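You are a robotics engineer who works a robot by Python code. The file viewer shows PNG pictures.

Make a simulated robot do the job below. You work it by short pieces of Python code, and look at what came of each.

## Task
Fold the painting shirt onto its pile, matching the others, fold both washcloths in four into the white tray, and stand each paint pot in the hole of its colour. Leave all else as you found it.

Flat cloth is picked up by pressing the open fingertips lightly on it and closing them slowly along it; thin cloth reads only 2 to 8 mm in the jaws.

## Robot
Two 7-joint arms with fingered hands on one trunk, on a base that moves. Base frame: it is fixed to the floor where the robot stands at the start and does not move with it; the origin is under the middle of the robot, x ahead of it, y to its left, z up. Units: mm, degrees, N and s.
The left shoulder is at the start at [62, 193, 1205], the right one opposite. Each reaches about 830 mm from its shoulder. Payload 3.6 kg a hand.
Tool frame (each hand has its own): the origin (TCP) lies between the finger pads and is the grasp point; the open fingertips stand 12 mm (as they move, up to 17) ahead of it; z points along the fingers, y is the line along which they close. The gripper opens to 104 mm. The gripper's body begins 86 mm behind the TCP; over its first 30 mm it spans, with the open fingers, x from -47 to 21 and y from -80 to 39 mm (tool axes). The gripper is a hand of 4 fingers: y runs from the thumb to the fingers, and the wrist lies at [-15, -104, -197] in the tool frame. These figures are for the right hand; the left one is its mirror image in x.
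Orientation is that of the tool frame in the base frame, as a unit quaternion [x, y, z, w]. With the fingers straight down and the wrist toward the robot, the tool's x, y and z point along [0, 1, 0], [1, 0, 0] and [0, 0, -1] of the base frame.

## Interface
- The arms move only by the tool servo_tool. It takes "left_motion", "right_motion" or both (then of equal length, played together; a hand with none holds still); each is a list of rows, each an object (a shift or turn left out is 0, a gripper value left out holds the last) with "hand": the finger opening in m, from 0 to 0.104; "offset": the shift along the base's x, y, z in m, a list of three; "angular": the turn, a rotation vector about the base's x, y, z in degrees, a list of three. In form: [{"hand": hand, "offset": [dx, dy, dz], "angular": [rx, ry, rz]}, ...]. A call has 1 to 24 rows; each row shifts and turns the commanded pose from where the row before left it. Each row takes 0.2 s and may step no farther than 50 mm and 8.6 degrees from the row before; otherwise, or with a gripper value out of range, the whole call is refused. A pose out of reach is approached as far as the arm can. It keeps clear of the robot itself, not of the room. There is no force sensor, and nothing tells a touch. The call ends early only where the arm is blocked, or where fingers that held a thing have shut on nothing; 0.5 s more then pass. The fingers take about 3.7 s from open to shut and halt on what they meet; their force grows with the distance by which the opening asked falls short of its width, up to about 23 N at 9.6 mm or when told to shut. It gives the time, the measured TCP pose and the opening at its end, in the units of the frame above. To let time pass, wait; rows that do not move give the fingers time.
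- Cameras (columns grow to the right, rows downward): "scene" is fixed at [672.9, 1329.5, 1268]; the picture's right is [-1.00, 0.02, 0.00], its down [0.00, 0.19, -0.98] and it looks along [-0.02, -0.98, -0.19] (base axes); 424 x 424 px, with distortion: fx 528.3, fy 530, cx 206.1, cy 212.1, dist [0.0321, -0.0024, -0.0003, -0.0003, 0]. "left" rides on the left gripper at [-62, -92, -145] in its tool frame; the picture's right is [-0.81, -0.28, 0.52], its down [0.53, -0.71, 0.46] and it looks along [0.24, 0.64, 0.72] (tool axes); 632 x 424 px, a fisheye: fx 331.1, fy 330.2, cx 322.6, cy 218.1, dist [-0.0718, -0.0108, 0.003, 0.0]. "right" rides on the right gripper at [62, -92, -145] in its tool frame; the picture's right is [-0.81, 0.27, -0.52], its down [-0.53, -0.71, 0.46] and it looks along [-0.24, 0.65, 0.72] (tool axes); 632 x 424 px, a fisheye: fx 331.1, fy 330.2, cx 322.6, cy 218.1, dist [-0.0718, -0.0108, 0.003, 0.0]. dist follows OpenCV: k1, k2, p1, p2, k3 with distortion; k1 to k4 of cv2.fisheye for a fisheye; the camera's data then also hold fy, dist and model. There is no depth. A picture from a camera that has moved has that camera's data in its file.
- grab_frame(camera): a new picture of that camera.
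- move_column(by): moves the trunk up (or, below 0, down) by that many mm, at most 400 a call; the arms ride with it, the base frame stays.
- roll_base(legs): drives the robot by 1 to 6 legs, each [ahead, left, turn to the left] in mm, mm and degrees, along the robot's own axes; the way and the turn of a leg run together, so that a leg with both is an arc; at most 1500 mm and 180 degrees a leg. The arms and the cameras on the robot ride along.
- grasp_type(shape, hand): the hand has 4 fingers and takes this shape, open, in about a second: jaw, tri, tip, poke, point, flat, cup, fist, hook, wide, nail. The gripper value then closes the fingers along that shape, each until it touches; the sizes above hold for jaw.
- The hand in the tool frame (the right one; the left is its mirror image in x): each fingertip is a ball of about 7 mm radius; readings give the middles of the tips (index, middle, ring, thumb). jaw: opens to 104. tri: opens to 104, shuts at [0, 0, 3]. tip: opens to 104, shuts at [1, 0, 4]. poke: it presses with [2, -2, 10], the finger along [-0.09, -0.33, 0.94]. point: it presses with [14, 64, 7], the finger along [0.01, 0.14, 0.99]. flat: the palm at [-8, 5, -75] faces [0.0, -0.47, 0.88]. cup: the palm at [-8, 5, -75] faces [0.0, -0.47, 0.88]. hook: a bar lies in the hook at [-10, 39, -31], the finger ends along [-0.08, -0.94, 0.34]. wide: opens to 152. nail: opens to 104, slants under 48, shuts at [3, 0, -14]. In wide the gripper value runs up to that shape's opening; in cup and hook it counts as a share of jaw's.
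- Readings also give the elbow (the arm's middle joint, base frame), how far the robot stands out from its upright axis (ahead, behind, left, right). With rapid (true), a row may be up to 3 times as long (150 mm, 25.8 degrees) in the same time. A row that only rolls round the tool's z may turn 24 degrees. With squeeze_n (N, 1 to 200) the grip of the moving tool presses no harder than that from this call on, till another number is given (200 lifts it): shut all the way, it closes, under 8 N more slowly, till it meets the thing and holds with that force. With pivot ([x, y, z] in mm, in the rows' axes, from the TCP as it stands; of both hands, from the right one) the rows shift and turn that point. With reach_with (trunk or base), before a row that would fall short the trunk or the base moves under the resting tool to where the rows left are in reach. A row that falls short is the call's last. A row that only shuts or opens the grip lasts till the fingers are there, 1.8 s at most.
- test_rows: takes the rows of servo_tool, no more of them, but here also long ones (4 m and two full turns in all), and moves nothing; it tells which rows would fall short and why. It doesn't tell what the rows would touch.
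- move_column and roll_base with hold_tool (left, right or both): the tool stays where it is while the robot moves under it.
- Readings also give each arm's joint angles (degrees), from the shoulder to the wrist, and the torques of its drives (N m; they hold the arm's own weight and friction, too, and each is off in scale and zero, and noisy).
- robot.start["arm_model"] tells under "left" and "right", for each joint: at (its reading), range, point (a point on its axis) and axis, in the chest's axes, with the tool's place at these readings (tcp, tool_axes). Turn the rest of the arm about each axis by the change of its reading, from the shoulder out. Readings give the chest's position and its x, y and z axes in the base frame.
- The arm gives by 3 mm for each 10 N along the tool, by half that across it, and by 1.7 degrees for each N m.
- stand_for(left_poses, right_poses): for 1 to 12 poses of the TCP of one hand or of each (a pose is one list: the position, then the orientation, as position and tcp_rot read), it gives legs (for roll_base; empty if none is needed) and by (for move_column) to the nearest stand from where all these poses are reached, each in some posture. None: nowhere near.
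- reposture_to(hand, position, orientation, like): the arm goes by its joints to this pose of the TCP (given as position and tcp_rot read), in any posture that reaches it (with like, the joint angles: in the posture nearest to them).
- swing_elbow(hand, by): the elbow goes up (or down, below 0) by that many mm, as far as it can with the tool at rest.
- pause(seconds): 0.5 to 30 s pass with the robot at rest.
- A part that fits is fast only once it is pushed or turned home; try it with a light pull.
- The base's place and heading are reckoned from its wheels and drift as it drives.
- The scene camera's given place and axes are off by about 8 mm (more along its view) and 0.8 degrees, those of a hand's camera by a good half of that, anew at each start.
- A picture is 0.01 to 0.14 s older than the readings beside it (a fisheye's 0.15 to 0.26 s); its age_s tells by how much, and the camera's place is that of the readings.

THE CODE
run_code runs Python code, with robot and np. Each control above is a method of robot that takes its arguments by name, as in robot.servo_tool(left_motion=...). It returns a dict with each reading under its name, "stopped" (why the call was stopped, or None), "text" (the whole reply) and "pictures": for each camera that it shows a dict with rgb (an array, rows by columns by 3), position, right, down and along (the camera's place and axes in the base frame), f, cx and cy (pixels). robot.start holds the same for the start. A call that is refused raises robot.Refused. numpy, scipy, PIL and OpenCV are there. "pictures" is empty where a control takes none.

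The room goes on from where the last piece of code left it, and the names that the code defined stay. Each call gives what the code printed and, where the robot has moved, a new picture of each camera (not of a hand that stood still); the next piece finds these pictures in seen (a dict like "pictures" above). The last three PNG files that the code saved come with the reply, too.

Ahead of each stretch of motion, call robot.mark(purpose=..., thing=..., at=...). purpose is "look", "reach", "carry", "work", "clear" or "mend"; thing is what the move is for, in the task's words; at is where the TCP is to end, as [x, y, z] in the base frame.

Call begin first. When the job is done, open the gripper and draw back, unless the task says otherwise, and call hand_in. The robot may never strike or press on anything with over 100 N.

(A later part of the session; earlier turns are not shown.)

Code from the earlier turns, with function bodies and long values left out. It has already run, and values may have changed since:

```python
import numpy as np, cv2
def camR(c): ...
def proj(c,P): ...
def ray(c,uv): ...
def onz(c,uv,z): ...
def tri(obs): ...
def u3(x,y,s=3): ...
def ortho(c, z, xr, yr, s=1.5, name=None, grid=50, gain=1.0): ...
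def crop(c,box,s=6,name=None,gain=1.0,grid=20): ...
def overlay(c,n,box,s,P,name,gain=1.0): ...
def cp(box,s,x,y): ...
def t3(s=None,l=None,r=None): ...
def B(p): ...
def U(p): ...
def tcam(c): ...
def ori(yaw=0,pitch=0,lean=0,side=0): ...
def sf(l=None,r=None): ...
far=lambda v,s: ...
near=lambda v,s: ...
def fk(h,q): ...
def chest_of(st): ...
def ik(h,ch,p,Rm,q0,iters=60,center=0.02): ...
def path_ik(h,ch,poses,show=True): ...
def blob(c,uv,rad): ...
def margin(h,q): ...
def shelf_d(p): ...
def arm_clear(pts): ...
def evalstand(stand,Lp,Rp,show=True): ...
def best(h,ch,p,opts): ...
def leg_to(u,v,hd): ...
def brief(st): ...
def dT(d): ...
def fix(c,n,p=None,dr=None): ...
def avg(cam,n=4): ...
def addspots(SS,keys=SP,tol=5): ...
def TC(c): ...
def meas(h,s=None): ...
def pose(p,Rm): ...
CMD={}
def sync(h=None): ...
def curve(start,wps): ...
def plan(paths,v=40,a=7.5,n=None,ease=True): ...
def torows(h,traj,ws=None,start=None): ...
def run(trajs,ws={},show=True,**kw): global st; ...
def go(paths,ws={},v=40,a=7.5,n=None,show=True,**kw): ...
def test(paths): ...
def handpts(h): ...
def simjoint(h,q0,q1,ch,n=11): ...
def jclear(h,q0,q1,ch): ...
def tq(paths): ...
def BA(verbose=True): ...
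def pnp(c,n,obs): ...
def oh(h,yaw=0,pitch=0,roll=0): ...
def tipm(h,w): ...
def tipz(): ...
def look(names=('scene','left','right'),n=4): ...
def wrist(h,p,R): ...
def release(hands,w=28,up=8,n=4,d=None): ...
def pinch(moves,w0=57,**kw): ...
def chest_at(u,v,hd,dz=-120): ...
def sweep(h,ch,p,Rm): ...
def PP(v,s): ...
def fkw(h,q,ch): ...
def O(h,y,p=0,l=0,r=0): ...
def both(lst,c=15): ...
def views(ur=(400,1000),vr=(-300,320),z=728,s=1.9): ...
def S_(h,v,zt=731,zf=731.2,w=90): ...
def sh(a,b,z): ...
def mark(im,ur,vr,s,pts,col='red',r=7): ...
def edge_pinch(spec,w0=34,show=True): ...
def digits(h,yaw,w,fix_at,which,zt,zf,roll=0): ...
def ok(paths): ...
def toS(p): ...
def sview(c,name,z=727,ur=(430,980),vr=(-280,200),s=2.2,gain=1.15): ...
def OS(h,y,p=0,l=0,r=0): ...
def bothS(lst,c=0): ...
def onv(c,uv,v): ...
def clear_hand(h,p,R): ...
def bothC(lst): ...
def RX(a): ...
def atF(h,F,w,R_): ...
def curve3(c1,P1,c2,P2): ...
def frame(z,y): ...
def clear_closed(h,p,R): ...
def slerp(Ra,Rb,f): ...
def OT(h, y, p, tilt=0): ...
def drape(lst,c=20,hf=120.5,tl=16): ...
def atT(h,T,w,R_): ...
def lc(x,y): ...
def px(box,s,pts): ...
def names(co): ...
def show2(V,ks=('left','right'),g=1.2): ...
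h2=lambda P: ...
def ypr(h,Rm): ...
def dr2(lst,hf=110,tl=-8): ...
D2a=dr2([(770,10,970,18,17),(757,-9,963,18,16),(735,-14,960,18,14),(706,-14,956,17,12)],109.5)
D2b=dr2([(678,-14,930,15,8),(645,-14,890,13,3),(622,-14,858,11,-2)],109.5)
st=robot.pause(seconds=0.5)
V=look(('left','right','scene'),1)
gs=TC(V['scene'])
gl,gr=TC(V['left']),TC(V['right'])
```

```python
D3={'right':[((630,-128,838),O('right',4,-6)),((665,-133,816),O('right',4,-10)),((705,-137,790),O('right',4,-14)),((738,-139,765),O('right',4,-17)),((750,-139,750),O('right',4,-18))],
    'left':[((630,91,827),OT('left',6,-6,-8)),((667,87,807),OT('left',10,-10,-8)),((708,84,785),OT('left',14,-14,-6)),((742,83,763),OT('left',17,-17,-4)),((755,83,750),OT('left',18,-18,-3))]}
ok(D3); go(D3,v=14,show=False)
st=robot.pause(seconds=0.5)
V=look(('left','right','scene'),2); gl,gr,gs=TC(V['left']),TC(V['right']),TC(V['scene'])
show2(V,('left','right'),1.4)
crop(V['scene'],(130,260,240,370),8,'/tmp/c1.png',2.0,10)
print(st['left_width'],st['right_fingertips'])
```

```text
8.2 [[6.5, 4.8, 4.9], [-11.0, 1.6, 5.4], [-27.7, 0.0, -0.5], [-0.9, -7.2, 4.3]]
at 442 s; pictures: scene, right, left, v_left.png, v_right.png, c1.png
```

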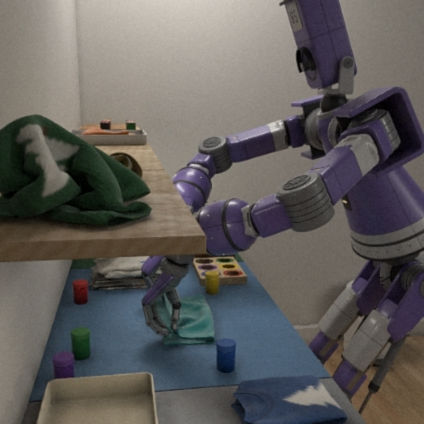

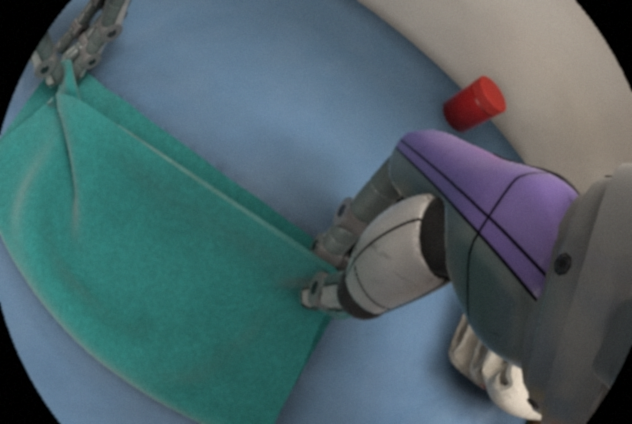

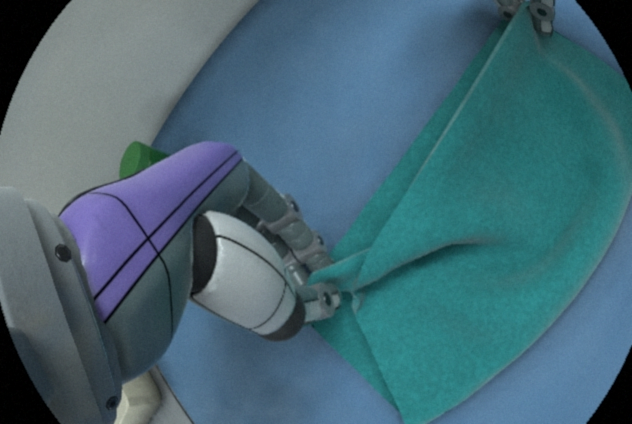

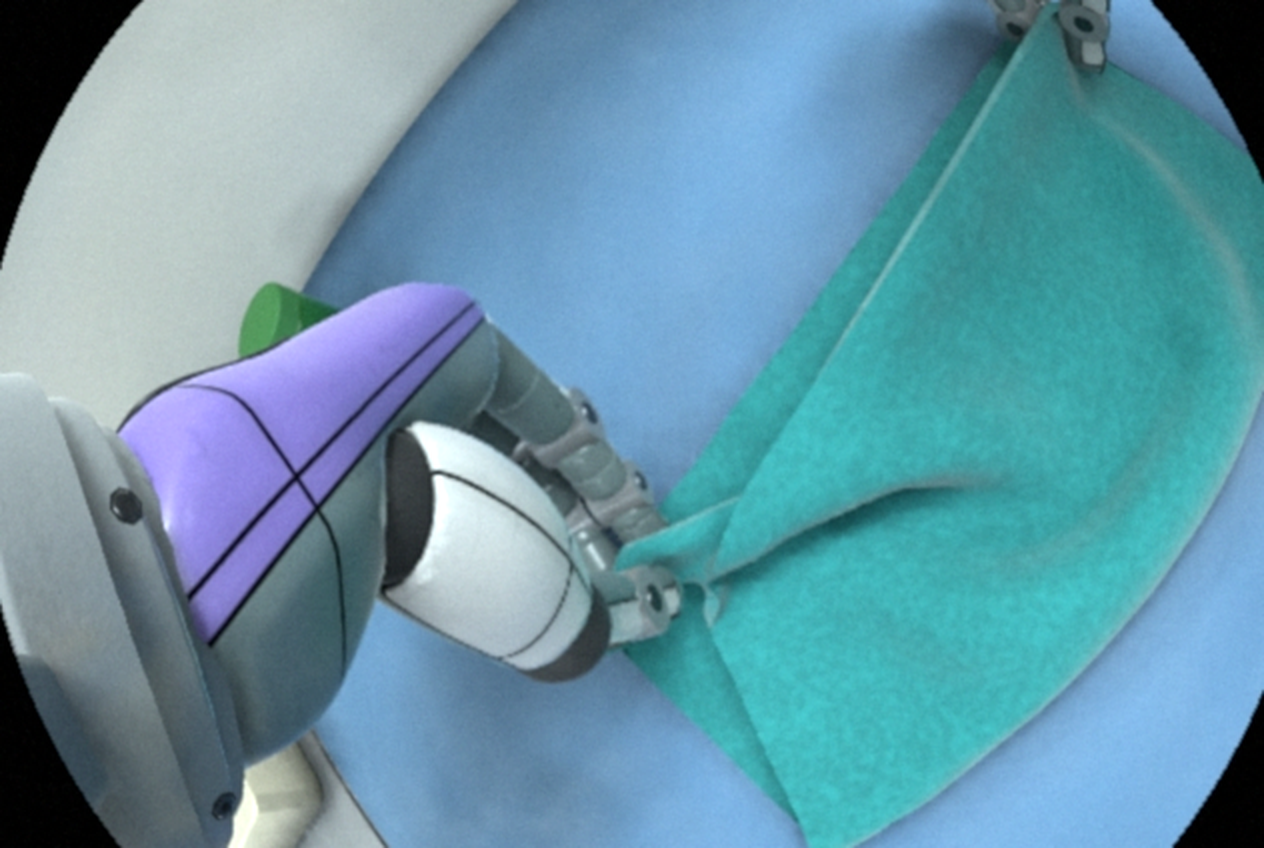

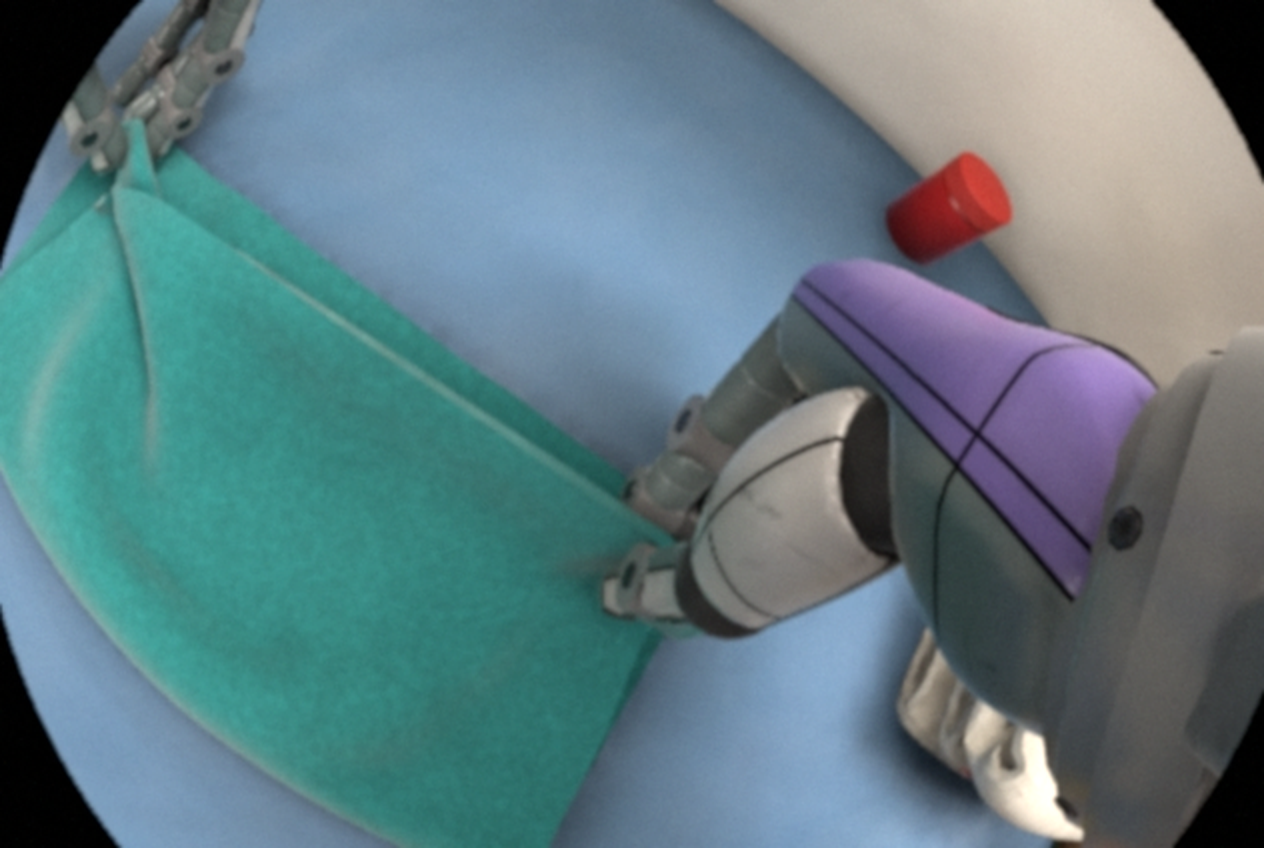

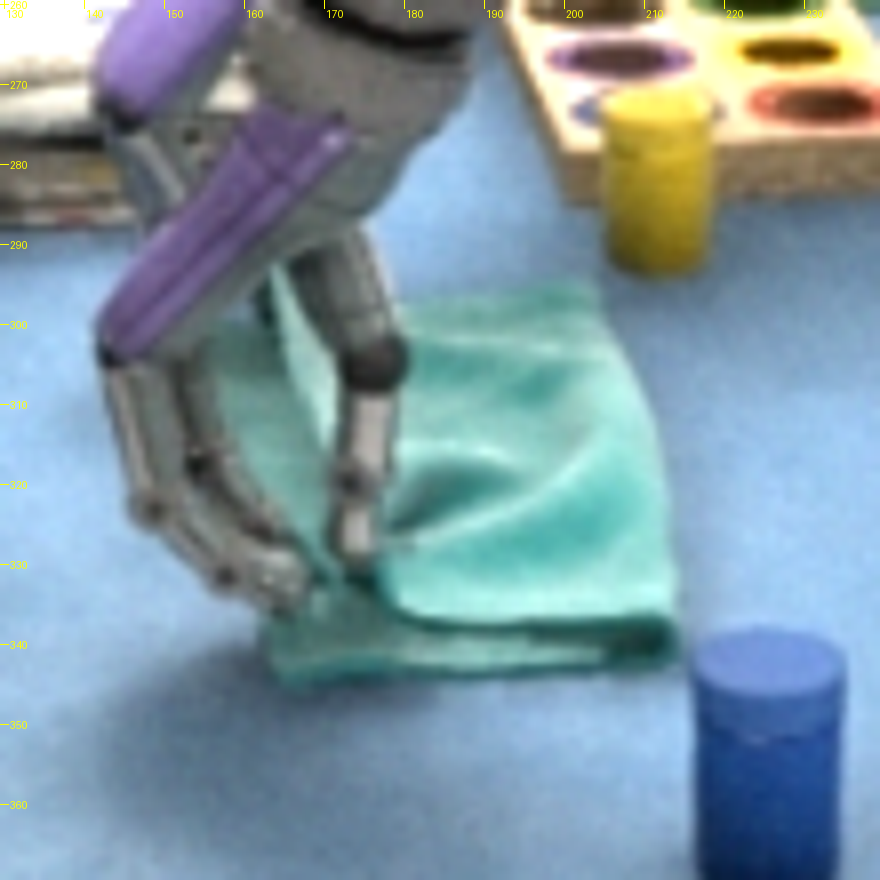

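```python
ortho(gl,731,(600,820),(-200,150),3,'/tmp/o1.png',20,1.6)
ortho(gr,731,(600,820),(-200,150),3,'/tmp/o2.png',20,1.6)
crop(V['left'],(290,230,400,340),9,'/tmp/c2.png',2.0,20)
```

```text
at 442 s; pictures: o1.png, o2.png, c2.png
```

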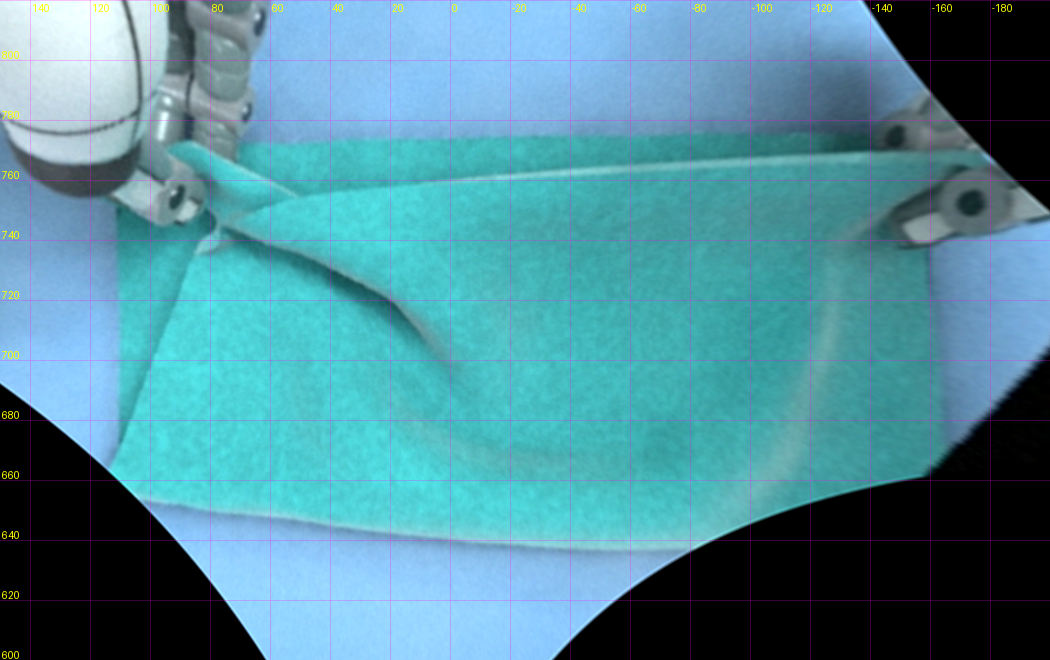

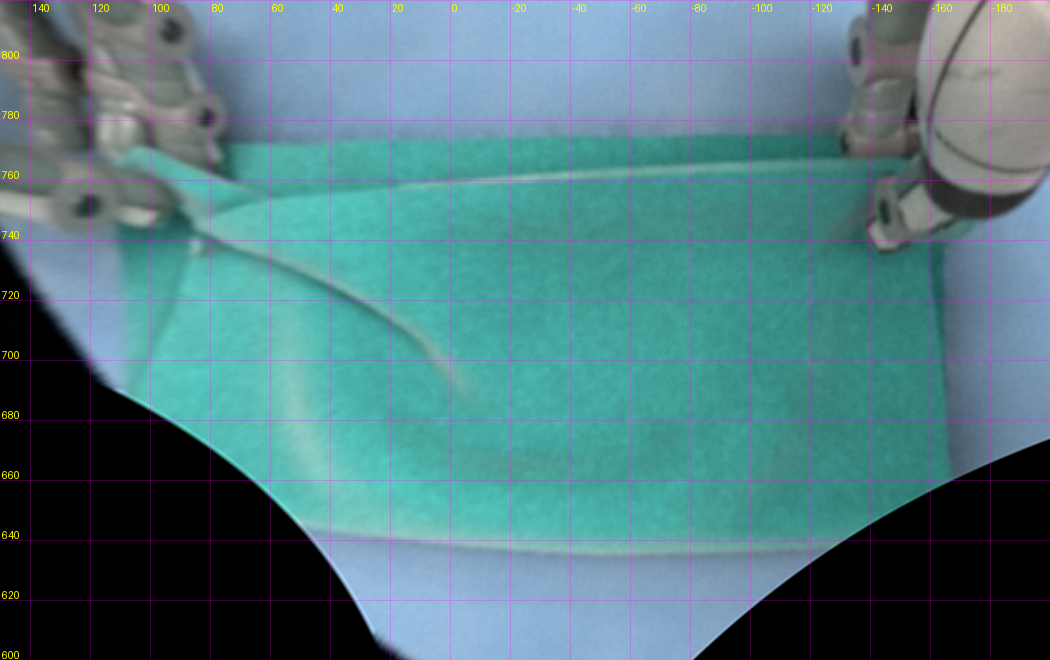

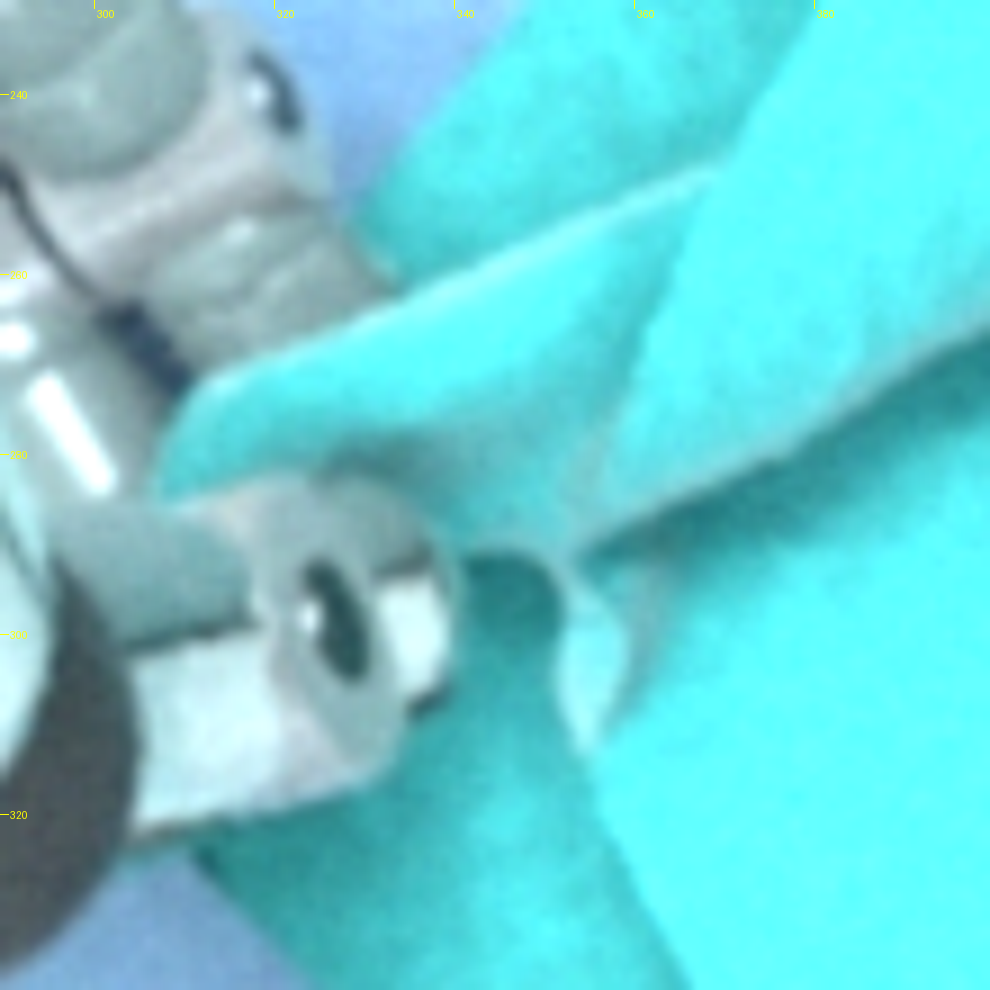

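```python
robot.mark(purpose='clear',thing='teal washcloth',at=[float(x) for x in B((765,-139,785))])
pl,Rl=CMD['left']; pr,Rr2=CMD['right']
tr={'left':[(pl+np.array(d),Rl) for d in [(4,2,-2),(7,3,-3),(10,3,-2),(13,3,3),(14,3,14),(10,3,28)]],
    'right':[(pr+np.array(d),Rr2) for d in [(3,0,-2),(5,0,-3),(9,0,-2),(14,0,3),(16,0,14),(14,0,30)]]}
run(tr,{'left':[0,16,26,30,30,30],'right':[0,14,24,28,28,28]},show=False)
st=robot.pause(seconds=0.7)
V=look(('left','right','scene'),2); gl,gr,gs=TC(V['left']),TC(V['right']),TC(V['scene'])
ortho(gr,731,(600,820),(-200,150),3,'/tmp/o2.png',20,1.6)
crop(V['left'],(270,200,510,424),4,'/tmp/c2.png',1.7,20)
crop(V['scene'],(130,260,240,370),8,'/tmp/c1.png',2.0,10)
```

```text
at 444 s; pictures: scene, right, left, o2.png, c2.png, c1.png
```

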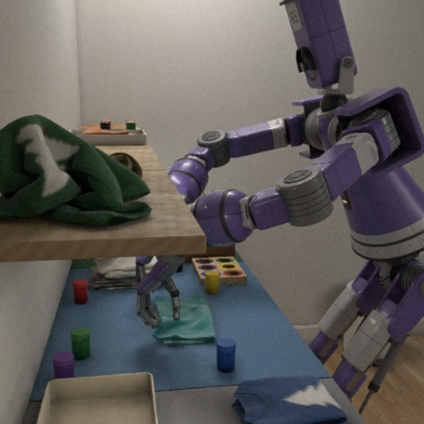

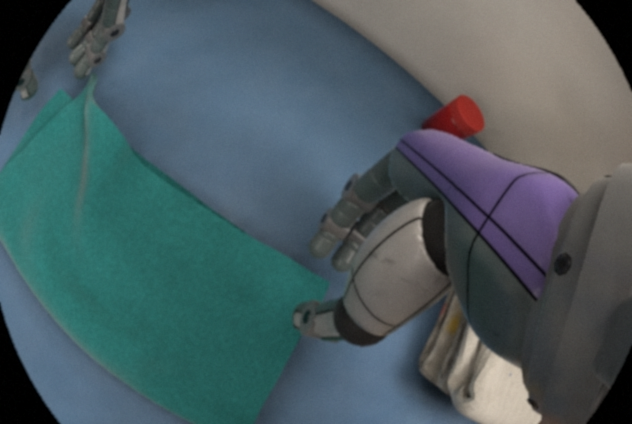

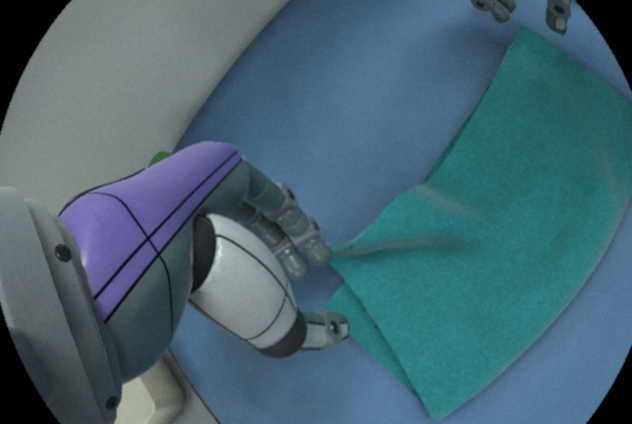

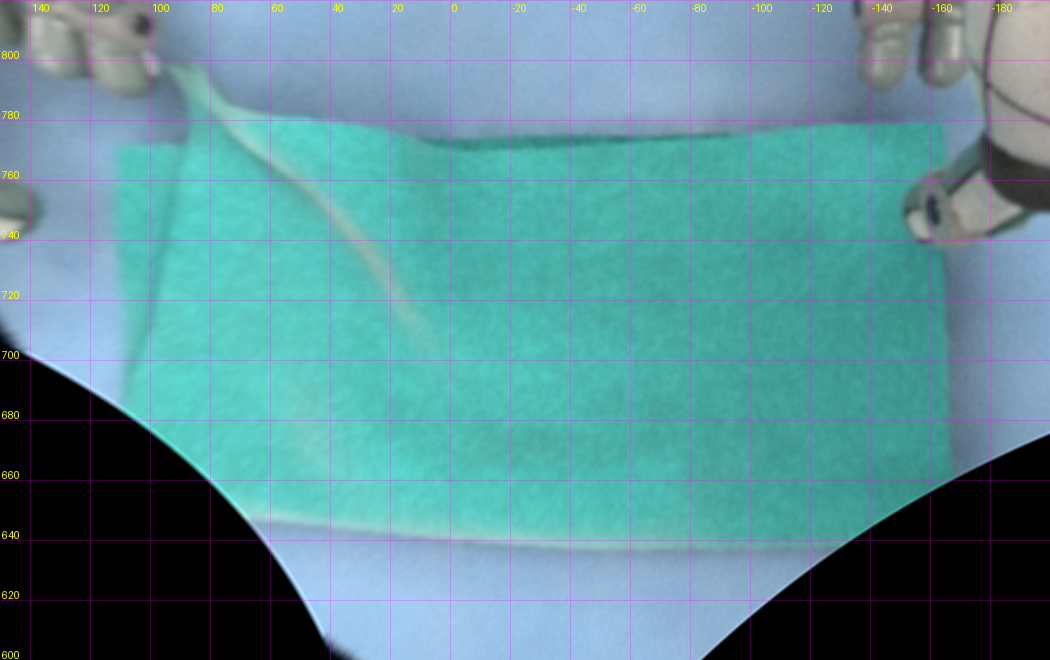

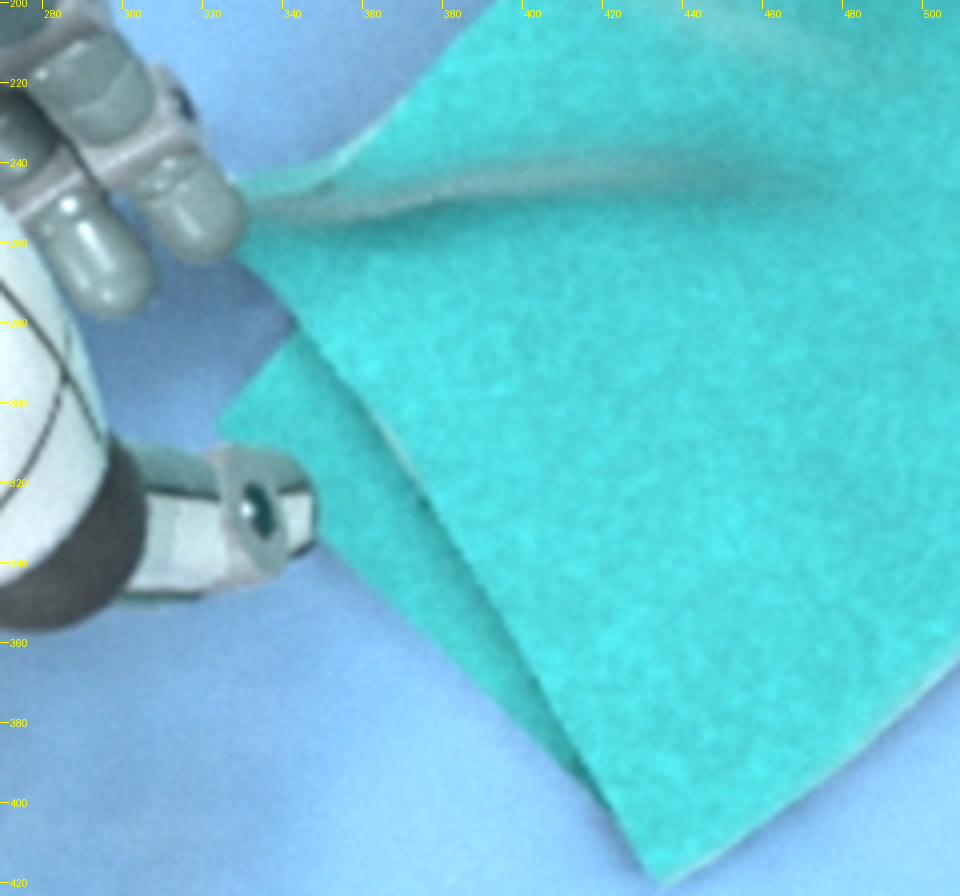

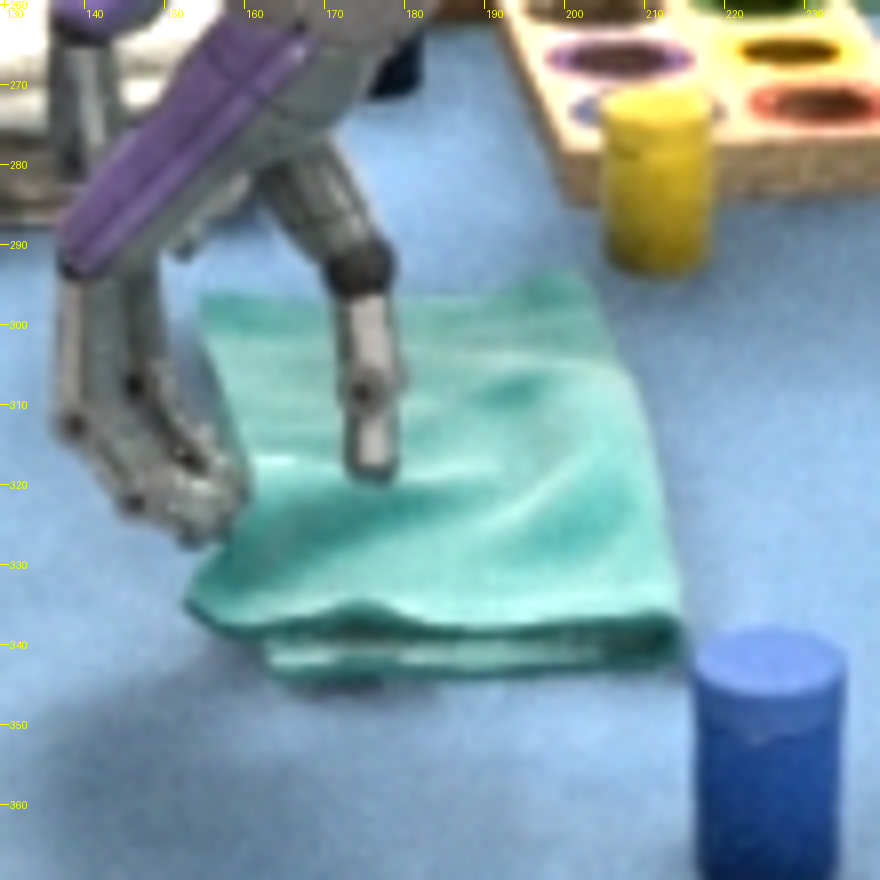

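```python
print('top corner',tri([(gr,(94,77)),(gs,(152,334))]))
pS,RS=digits('left',-8,30,(762,72),'f',734.7,734.7)
robot.mark(purpose='work',thing='teal washcloth',at=[float(x) for x in B(pS+[-16,17,0])])
paths={'left':[(pS+[4,3,22],slerp(CMD['left'][1],RS,.7)),(pS+[0,0,7],RS),(pS,RS)],
       'right':[((755,-160,810),O('right',15,-10)),((735,-185,835),O('right',30,-2)),((715,-205,850),O('right',45,4))]}
ok(paths); go(paths,v=20,show=False)
go({'left':[(pS+[-16,17,0],RS)]},v=6,n=5,show=False)
st=robot.pause(seconds=0.5); tipz()
V=look(('left','right','scene'),2); gl,gr,gs=TC(V['left']),TC(V['right']),TC(V['scene'])
ortho(gr,731,(600,820),(-200,150),3,'/tmp/o2.png',20,1.6)
crop(V['left'],(270,160,530,424),4,'/tmp/c2.png',1.7,20)
crop(V['scene'],(130,260,240,370),8,'/tmp/c1.png',2.0,10)
```

```text
top corner (array([796. ,  79.9, 741.6]), [2.5724051962481904, 0.8638575675999609])
left [735.5 735.2 739.2 735.5] [10.89, 4.97, 5.79, 2.39, -0.21, 0.23, -0.06]
right [848.5 847.8 851.6 846.9] [12.69, -0.33, 7.68, 0.0, -0.28, 0.55, -0.18]
at 448 s; pictures: scene, right, left, o2.png, c2.png, c1.png
```

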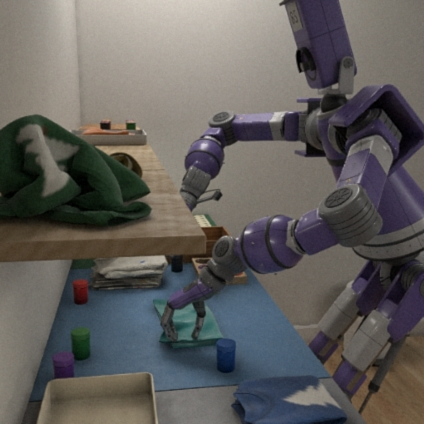

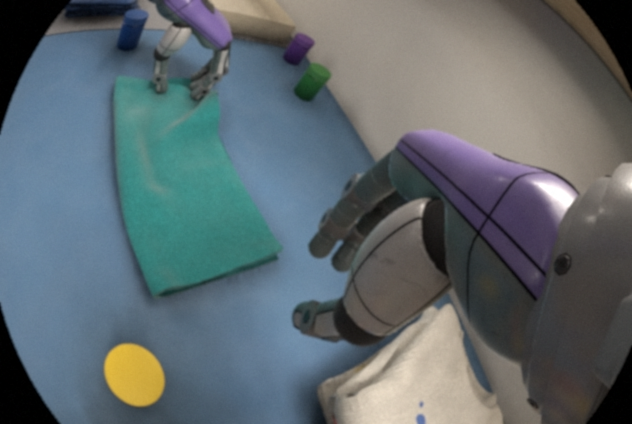

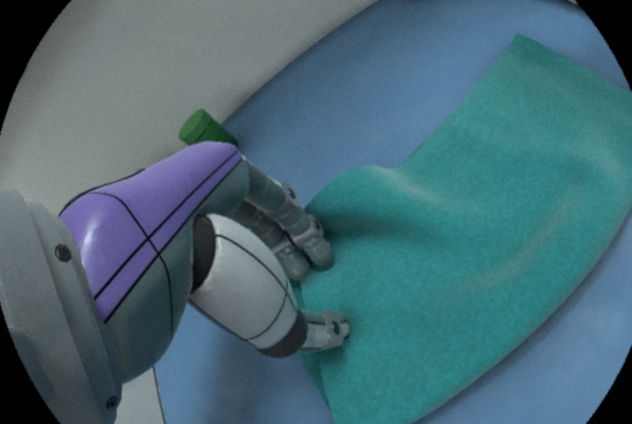

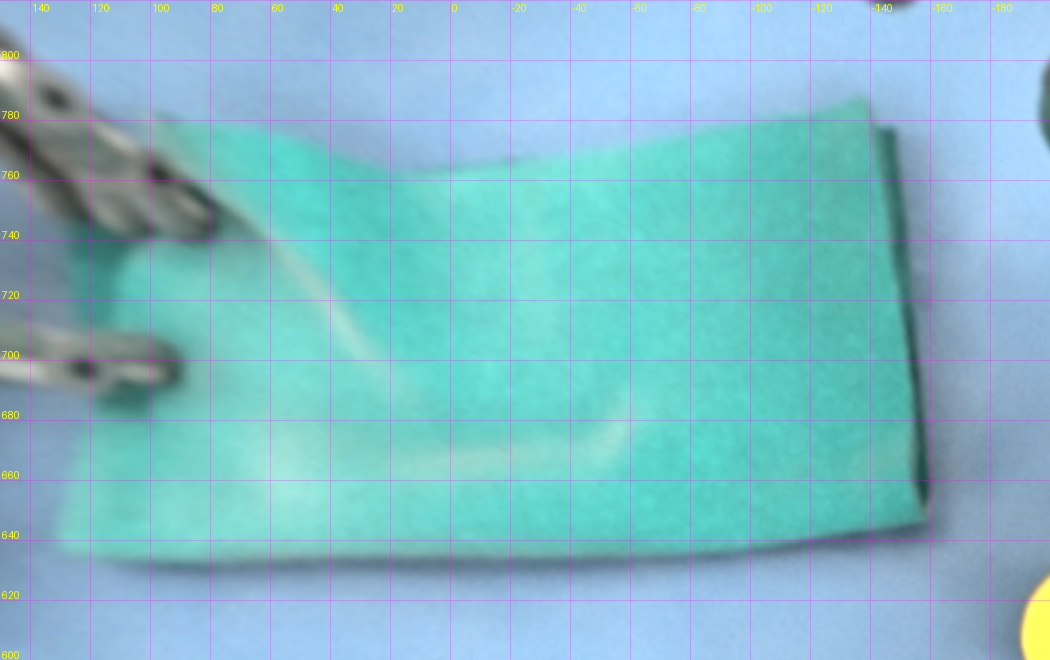

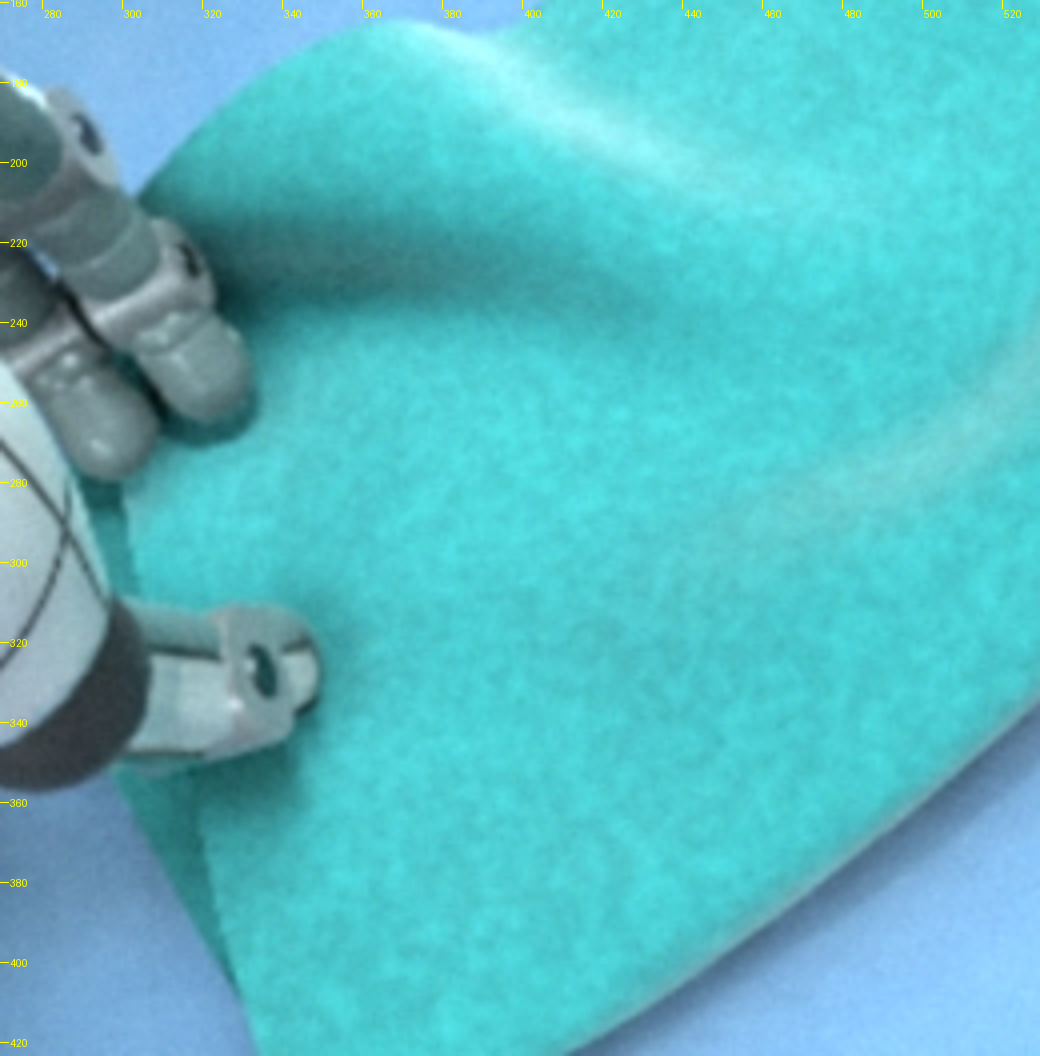

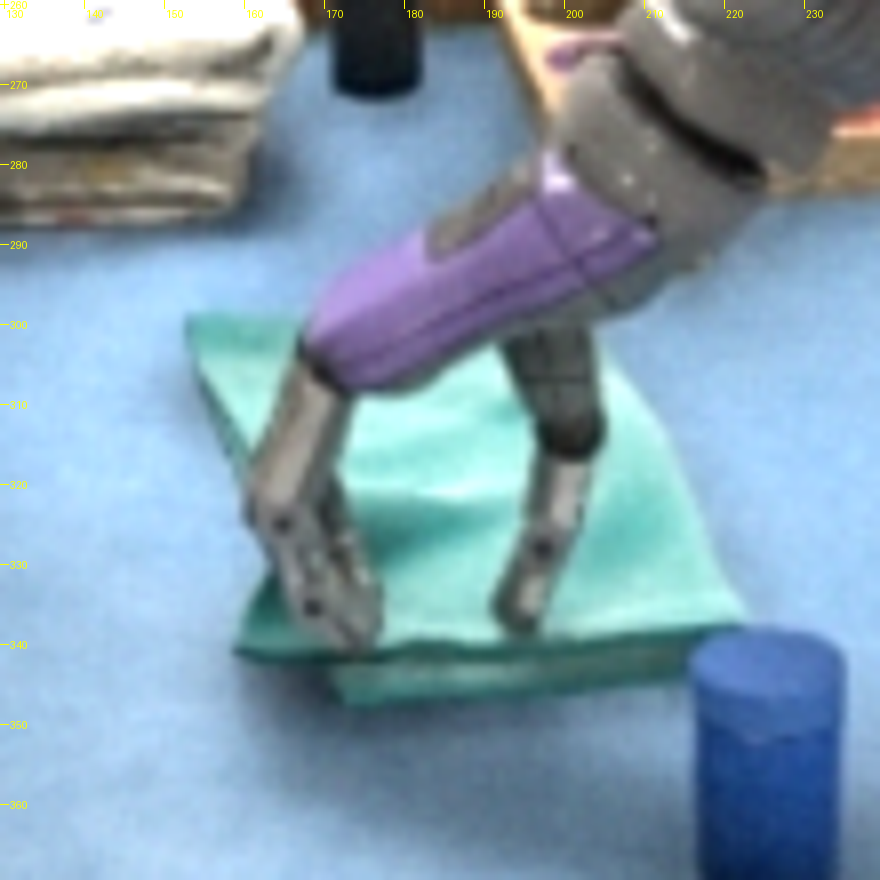

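```python
robot.mark(purpose='mend',thing='teal washcloth',at=[float(x) for x in B((765,92,742))])
RC=oh('left',25,-10)
path=[(CMD['left'][0]+[3,0,18],CMD['left'][1]),((765,96,782),RC)]
ok({'left':path}); go({'left':path},{'left':36},v=20,show=False)
st=robot.pause(seconds=0.5)
V=look(('left','right','scene'),3); gl,gr,gs=TC(V['left']),TC(V['right']),TC(V['scene'])
crop(V['right'],(130,50,260,170),8,'/tmp/c3.png',1.7,20)
crop(V['left'],(270,160,530,424),4,'/tmp/c2.png',1.7,20)
crop(V['scene'],(130,280,240,370),9,'/tmp/c1.png',2.0,10)
```

```text
at 450 s; pictures: scene, left, c3.png, c2.png, c1.png
```

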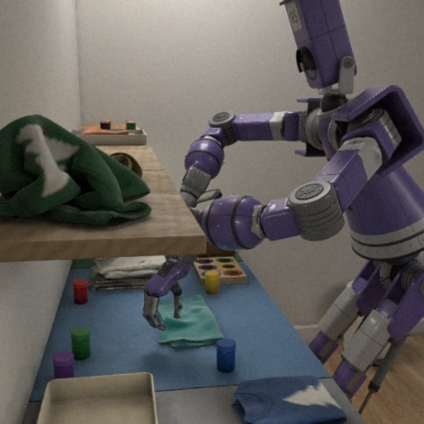

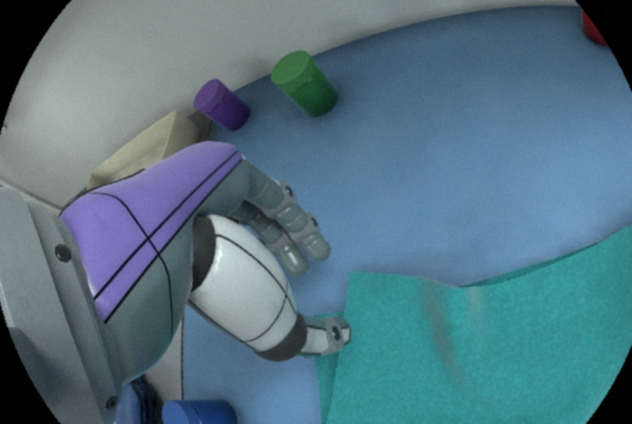

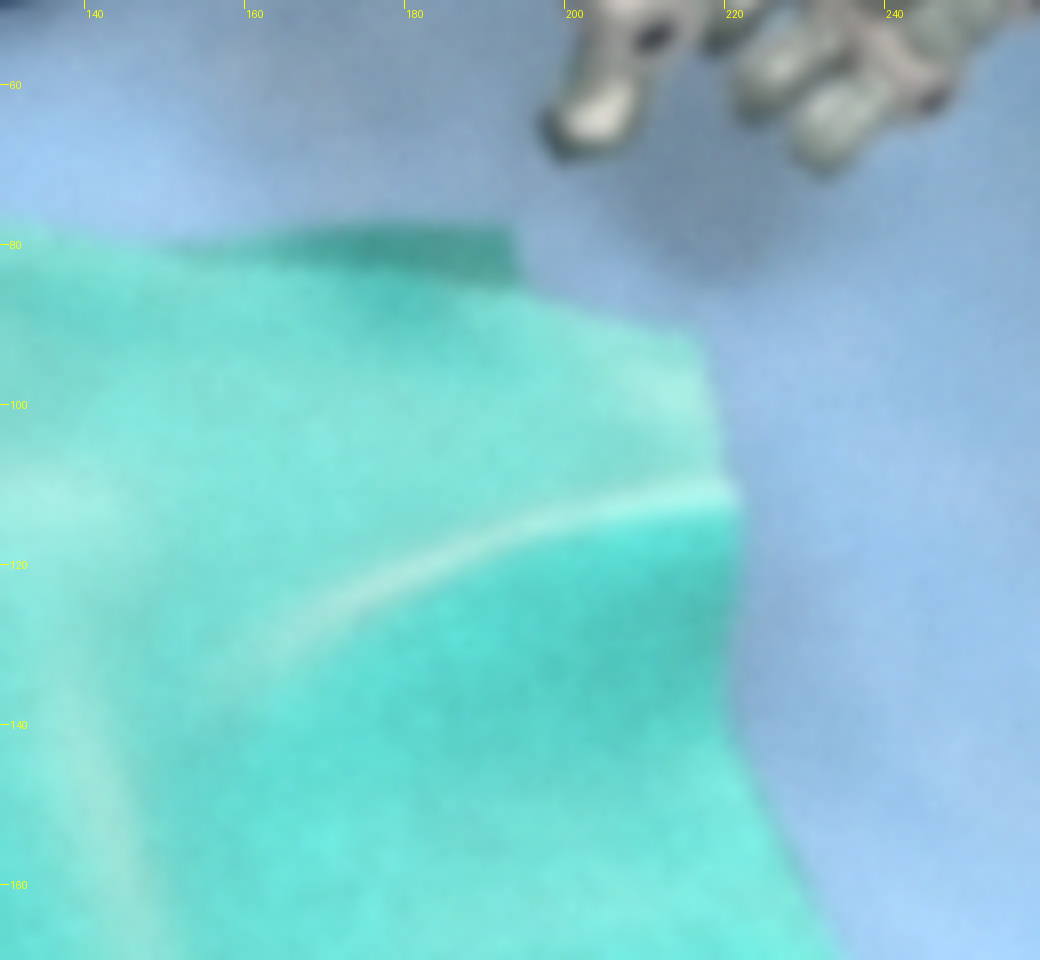

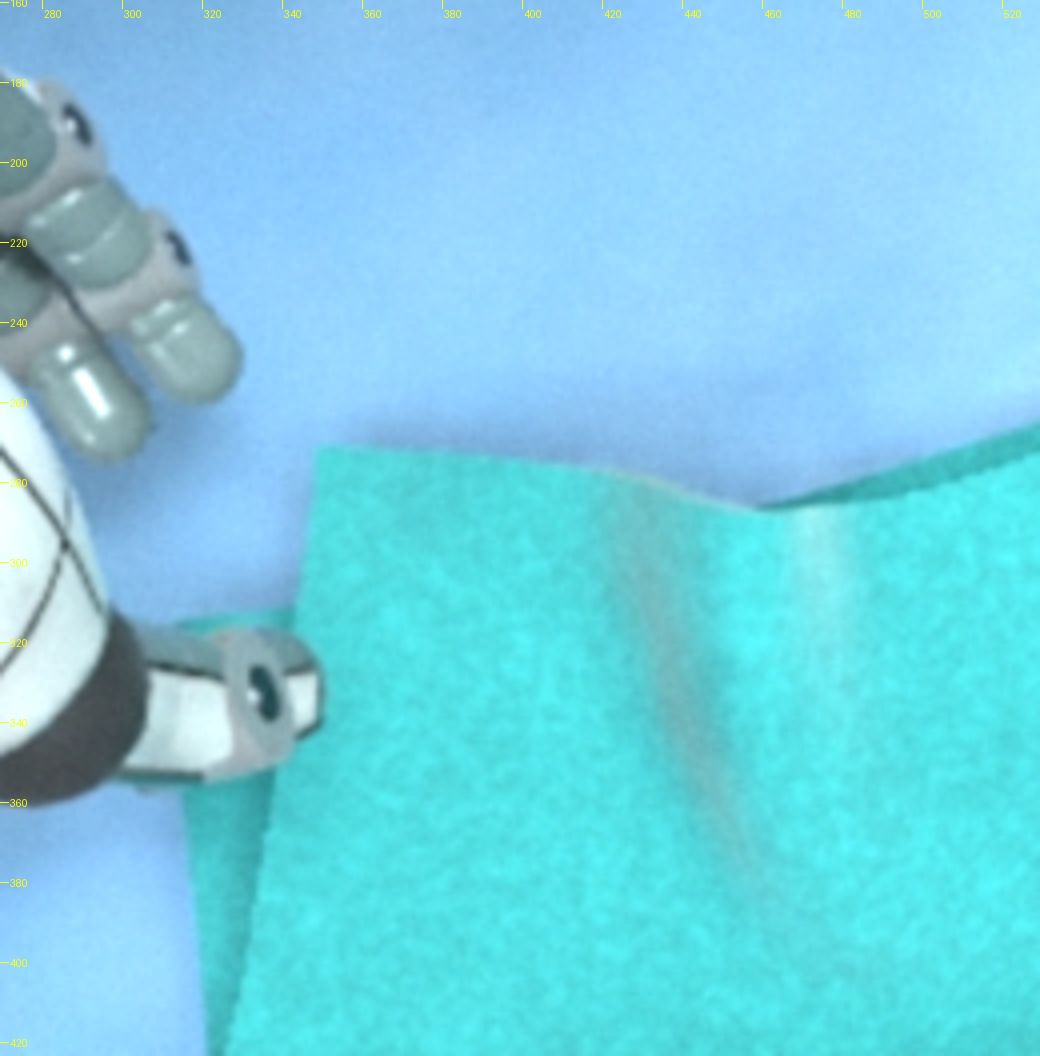

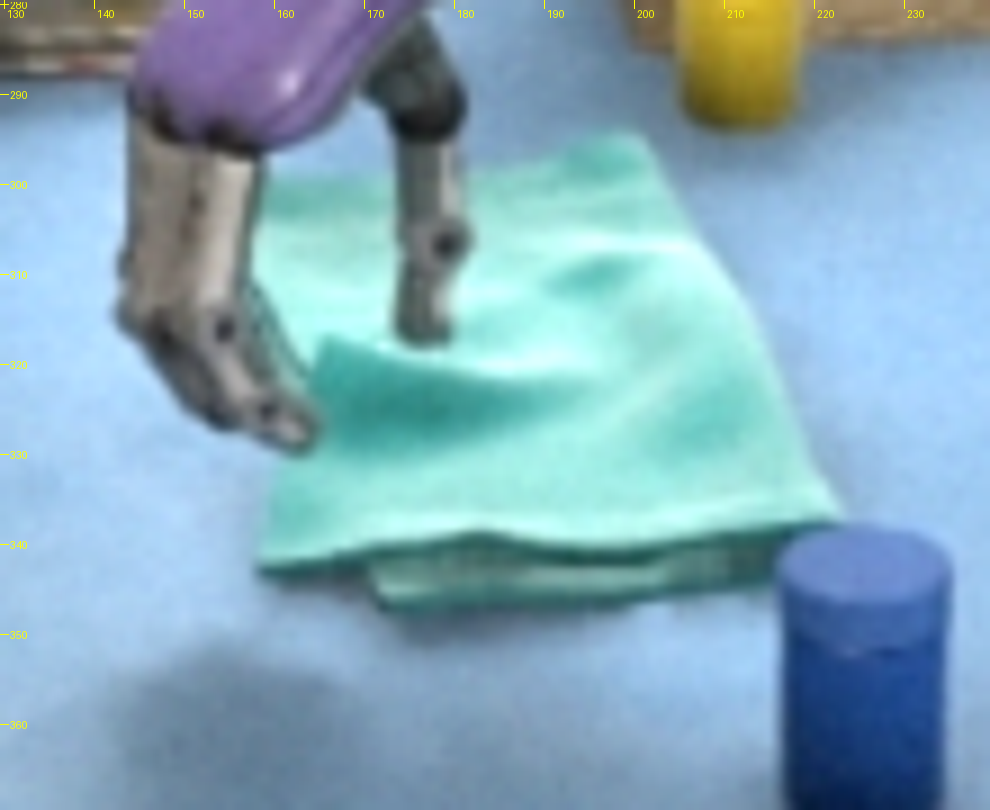

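```python
VH=V
print('top corner',tri([(gl,(348.3,270.7)),(gr,(216.3,90.5)),(gs,(157.5,342.3))]))
print('bottom corner',tri([(gr,(193,77)),(gs,(171.7,346))]),onz(gr,(193,77),726))
te_l=px((270,160),4,[(315,446),(400,448),(500,456),(590,466),(660,480),(720,498),(765,510),(850,505),(940,483)])
te_r=px((130,50),8,[(695,330),(712,400),(725,460),(742,495),(740,570),(728,660),(733,735),(780,840),(840,950)])
print(np.round(curve3(gl,te_l,gr,te_r)))
se_l=px((270,160),4,[(315,446),(305,530),(295,610),(275,780),(250,920),(225,1050)])
se_r=px((130,50),8,[(695,330),(600,315),(520,290),(400,268),(280,265),(160,250),(0,220)])
print(np.round(curve3(gl,se_l,gr,se_r)))
print('bottom left edge',np.round([onz(gl,p,726) for p in px((270,160),4,[(180,625),(185,830),(205,1040),(290,608)])]))
ortho(gr,731,(600,820),(-200,150),3,'/tmp/o2.png',20,1.6)
```

```text
top corner (array([784.5, 101.6, 730.3]), [0.67281670251687, 1.8412886125052694, 1.070426737637959])
bottom corner (array([753.9, 128.8, 732. ]), [2.1540251713626466, 1.4179827043460036]) [753.9 136.7 726. ]
[[786. 104. 723.]
 [783.  87. 726.]
 [779.  68. 730.]
 [774.  51. 738.]
 [770.  39. 742.]
 [765.  29. 748.]
 [762.  22. 751.]
 [763.   9. 735.]
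 [765.  -6. 731.]]
[[784. 102. 729.]
 [770. 103. 730.]
 [755. 104. 732.]
 [725. 106. 737.]
 [699. 112. 733.]
 [673. 116. 734.]]
bottom left edge [[754. 130. 726.]
 [714. 129. 726.]
 [672. 125. 726.]
 [756. 108. 726.]]
at 450 s; pictures: o2.png
```

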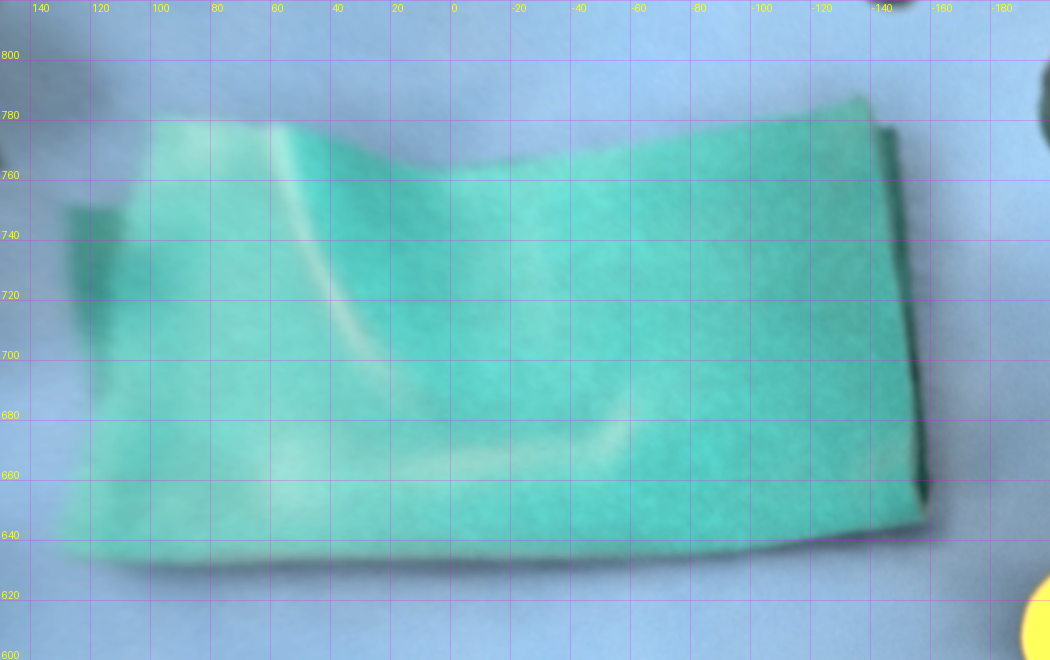

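```python
pE,RE=digits('left',4,34,(757.5,84),'t',733.5,728.8)
path=[(pE+[0,0,14],RE),(pE,RE)]
ok({'left':path}); go({'left':path},{'left':34},v=16,show=False)
edge_pinch({'left':(4,(757.5,84),'t',733.5,728.8)},w0=34,show=False)
st=robot.pause(seconds=0.5); tipz(); print(st['left_width'],st['left_fingertips'],meas('left')[0])
V=look(('left','right','scene'),2)
crop(V['right'],(130,40,260,160),8,'/tmp/c3.png',1.7,20)
crop(V['left'],(260,190,440,380),5,'/tmp/c2.png',1.7,20)
```

```text
left [731.8 732.4 733.2 733.7] [12.0, 4.27, 5.28, 1.91, -0.13, 0.09, -0.08]
right [848.5 847.8 851.6 846.9] [12.64, -0.39, 7.65, 0.04, -0.31, 0.55, -0.17]
8.4 [[-5.4, 9.6, 2.2], [11.3, 9.3, 1.7], [26.4, 6.5, 1.1], [-0.9, -5.9, 1.6]] [768.4  83.3 734.8]
at 454 s; pictures: scene, left, c3.png, c2.png
```

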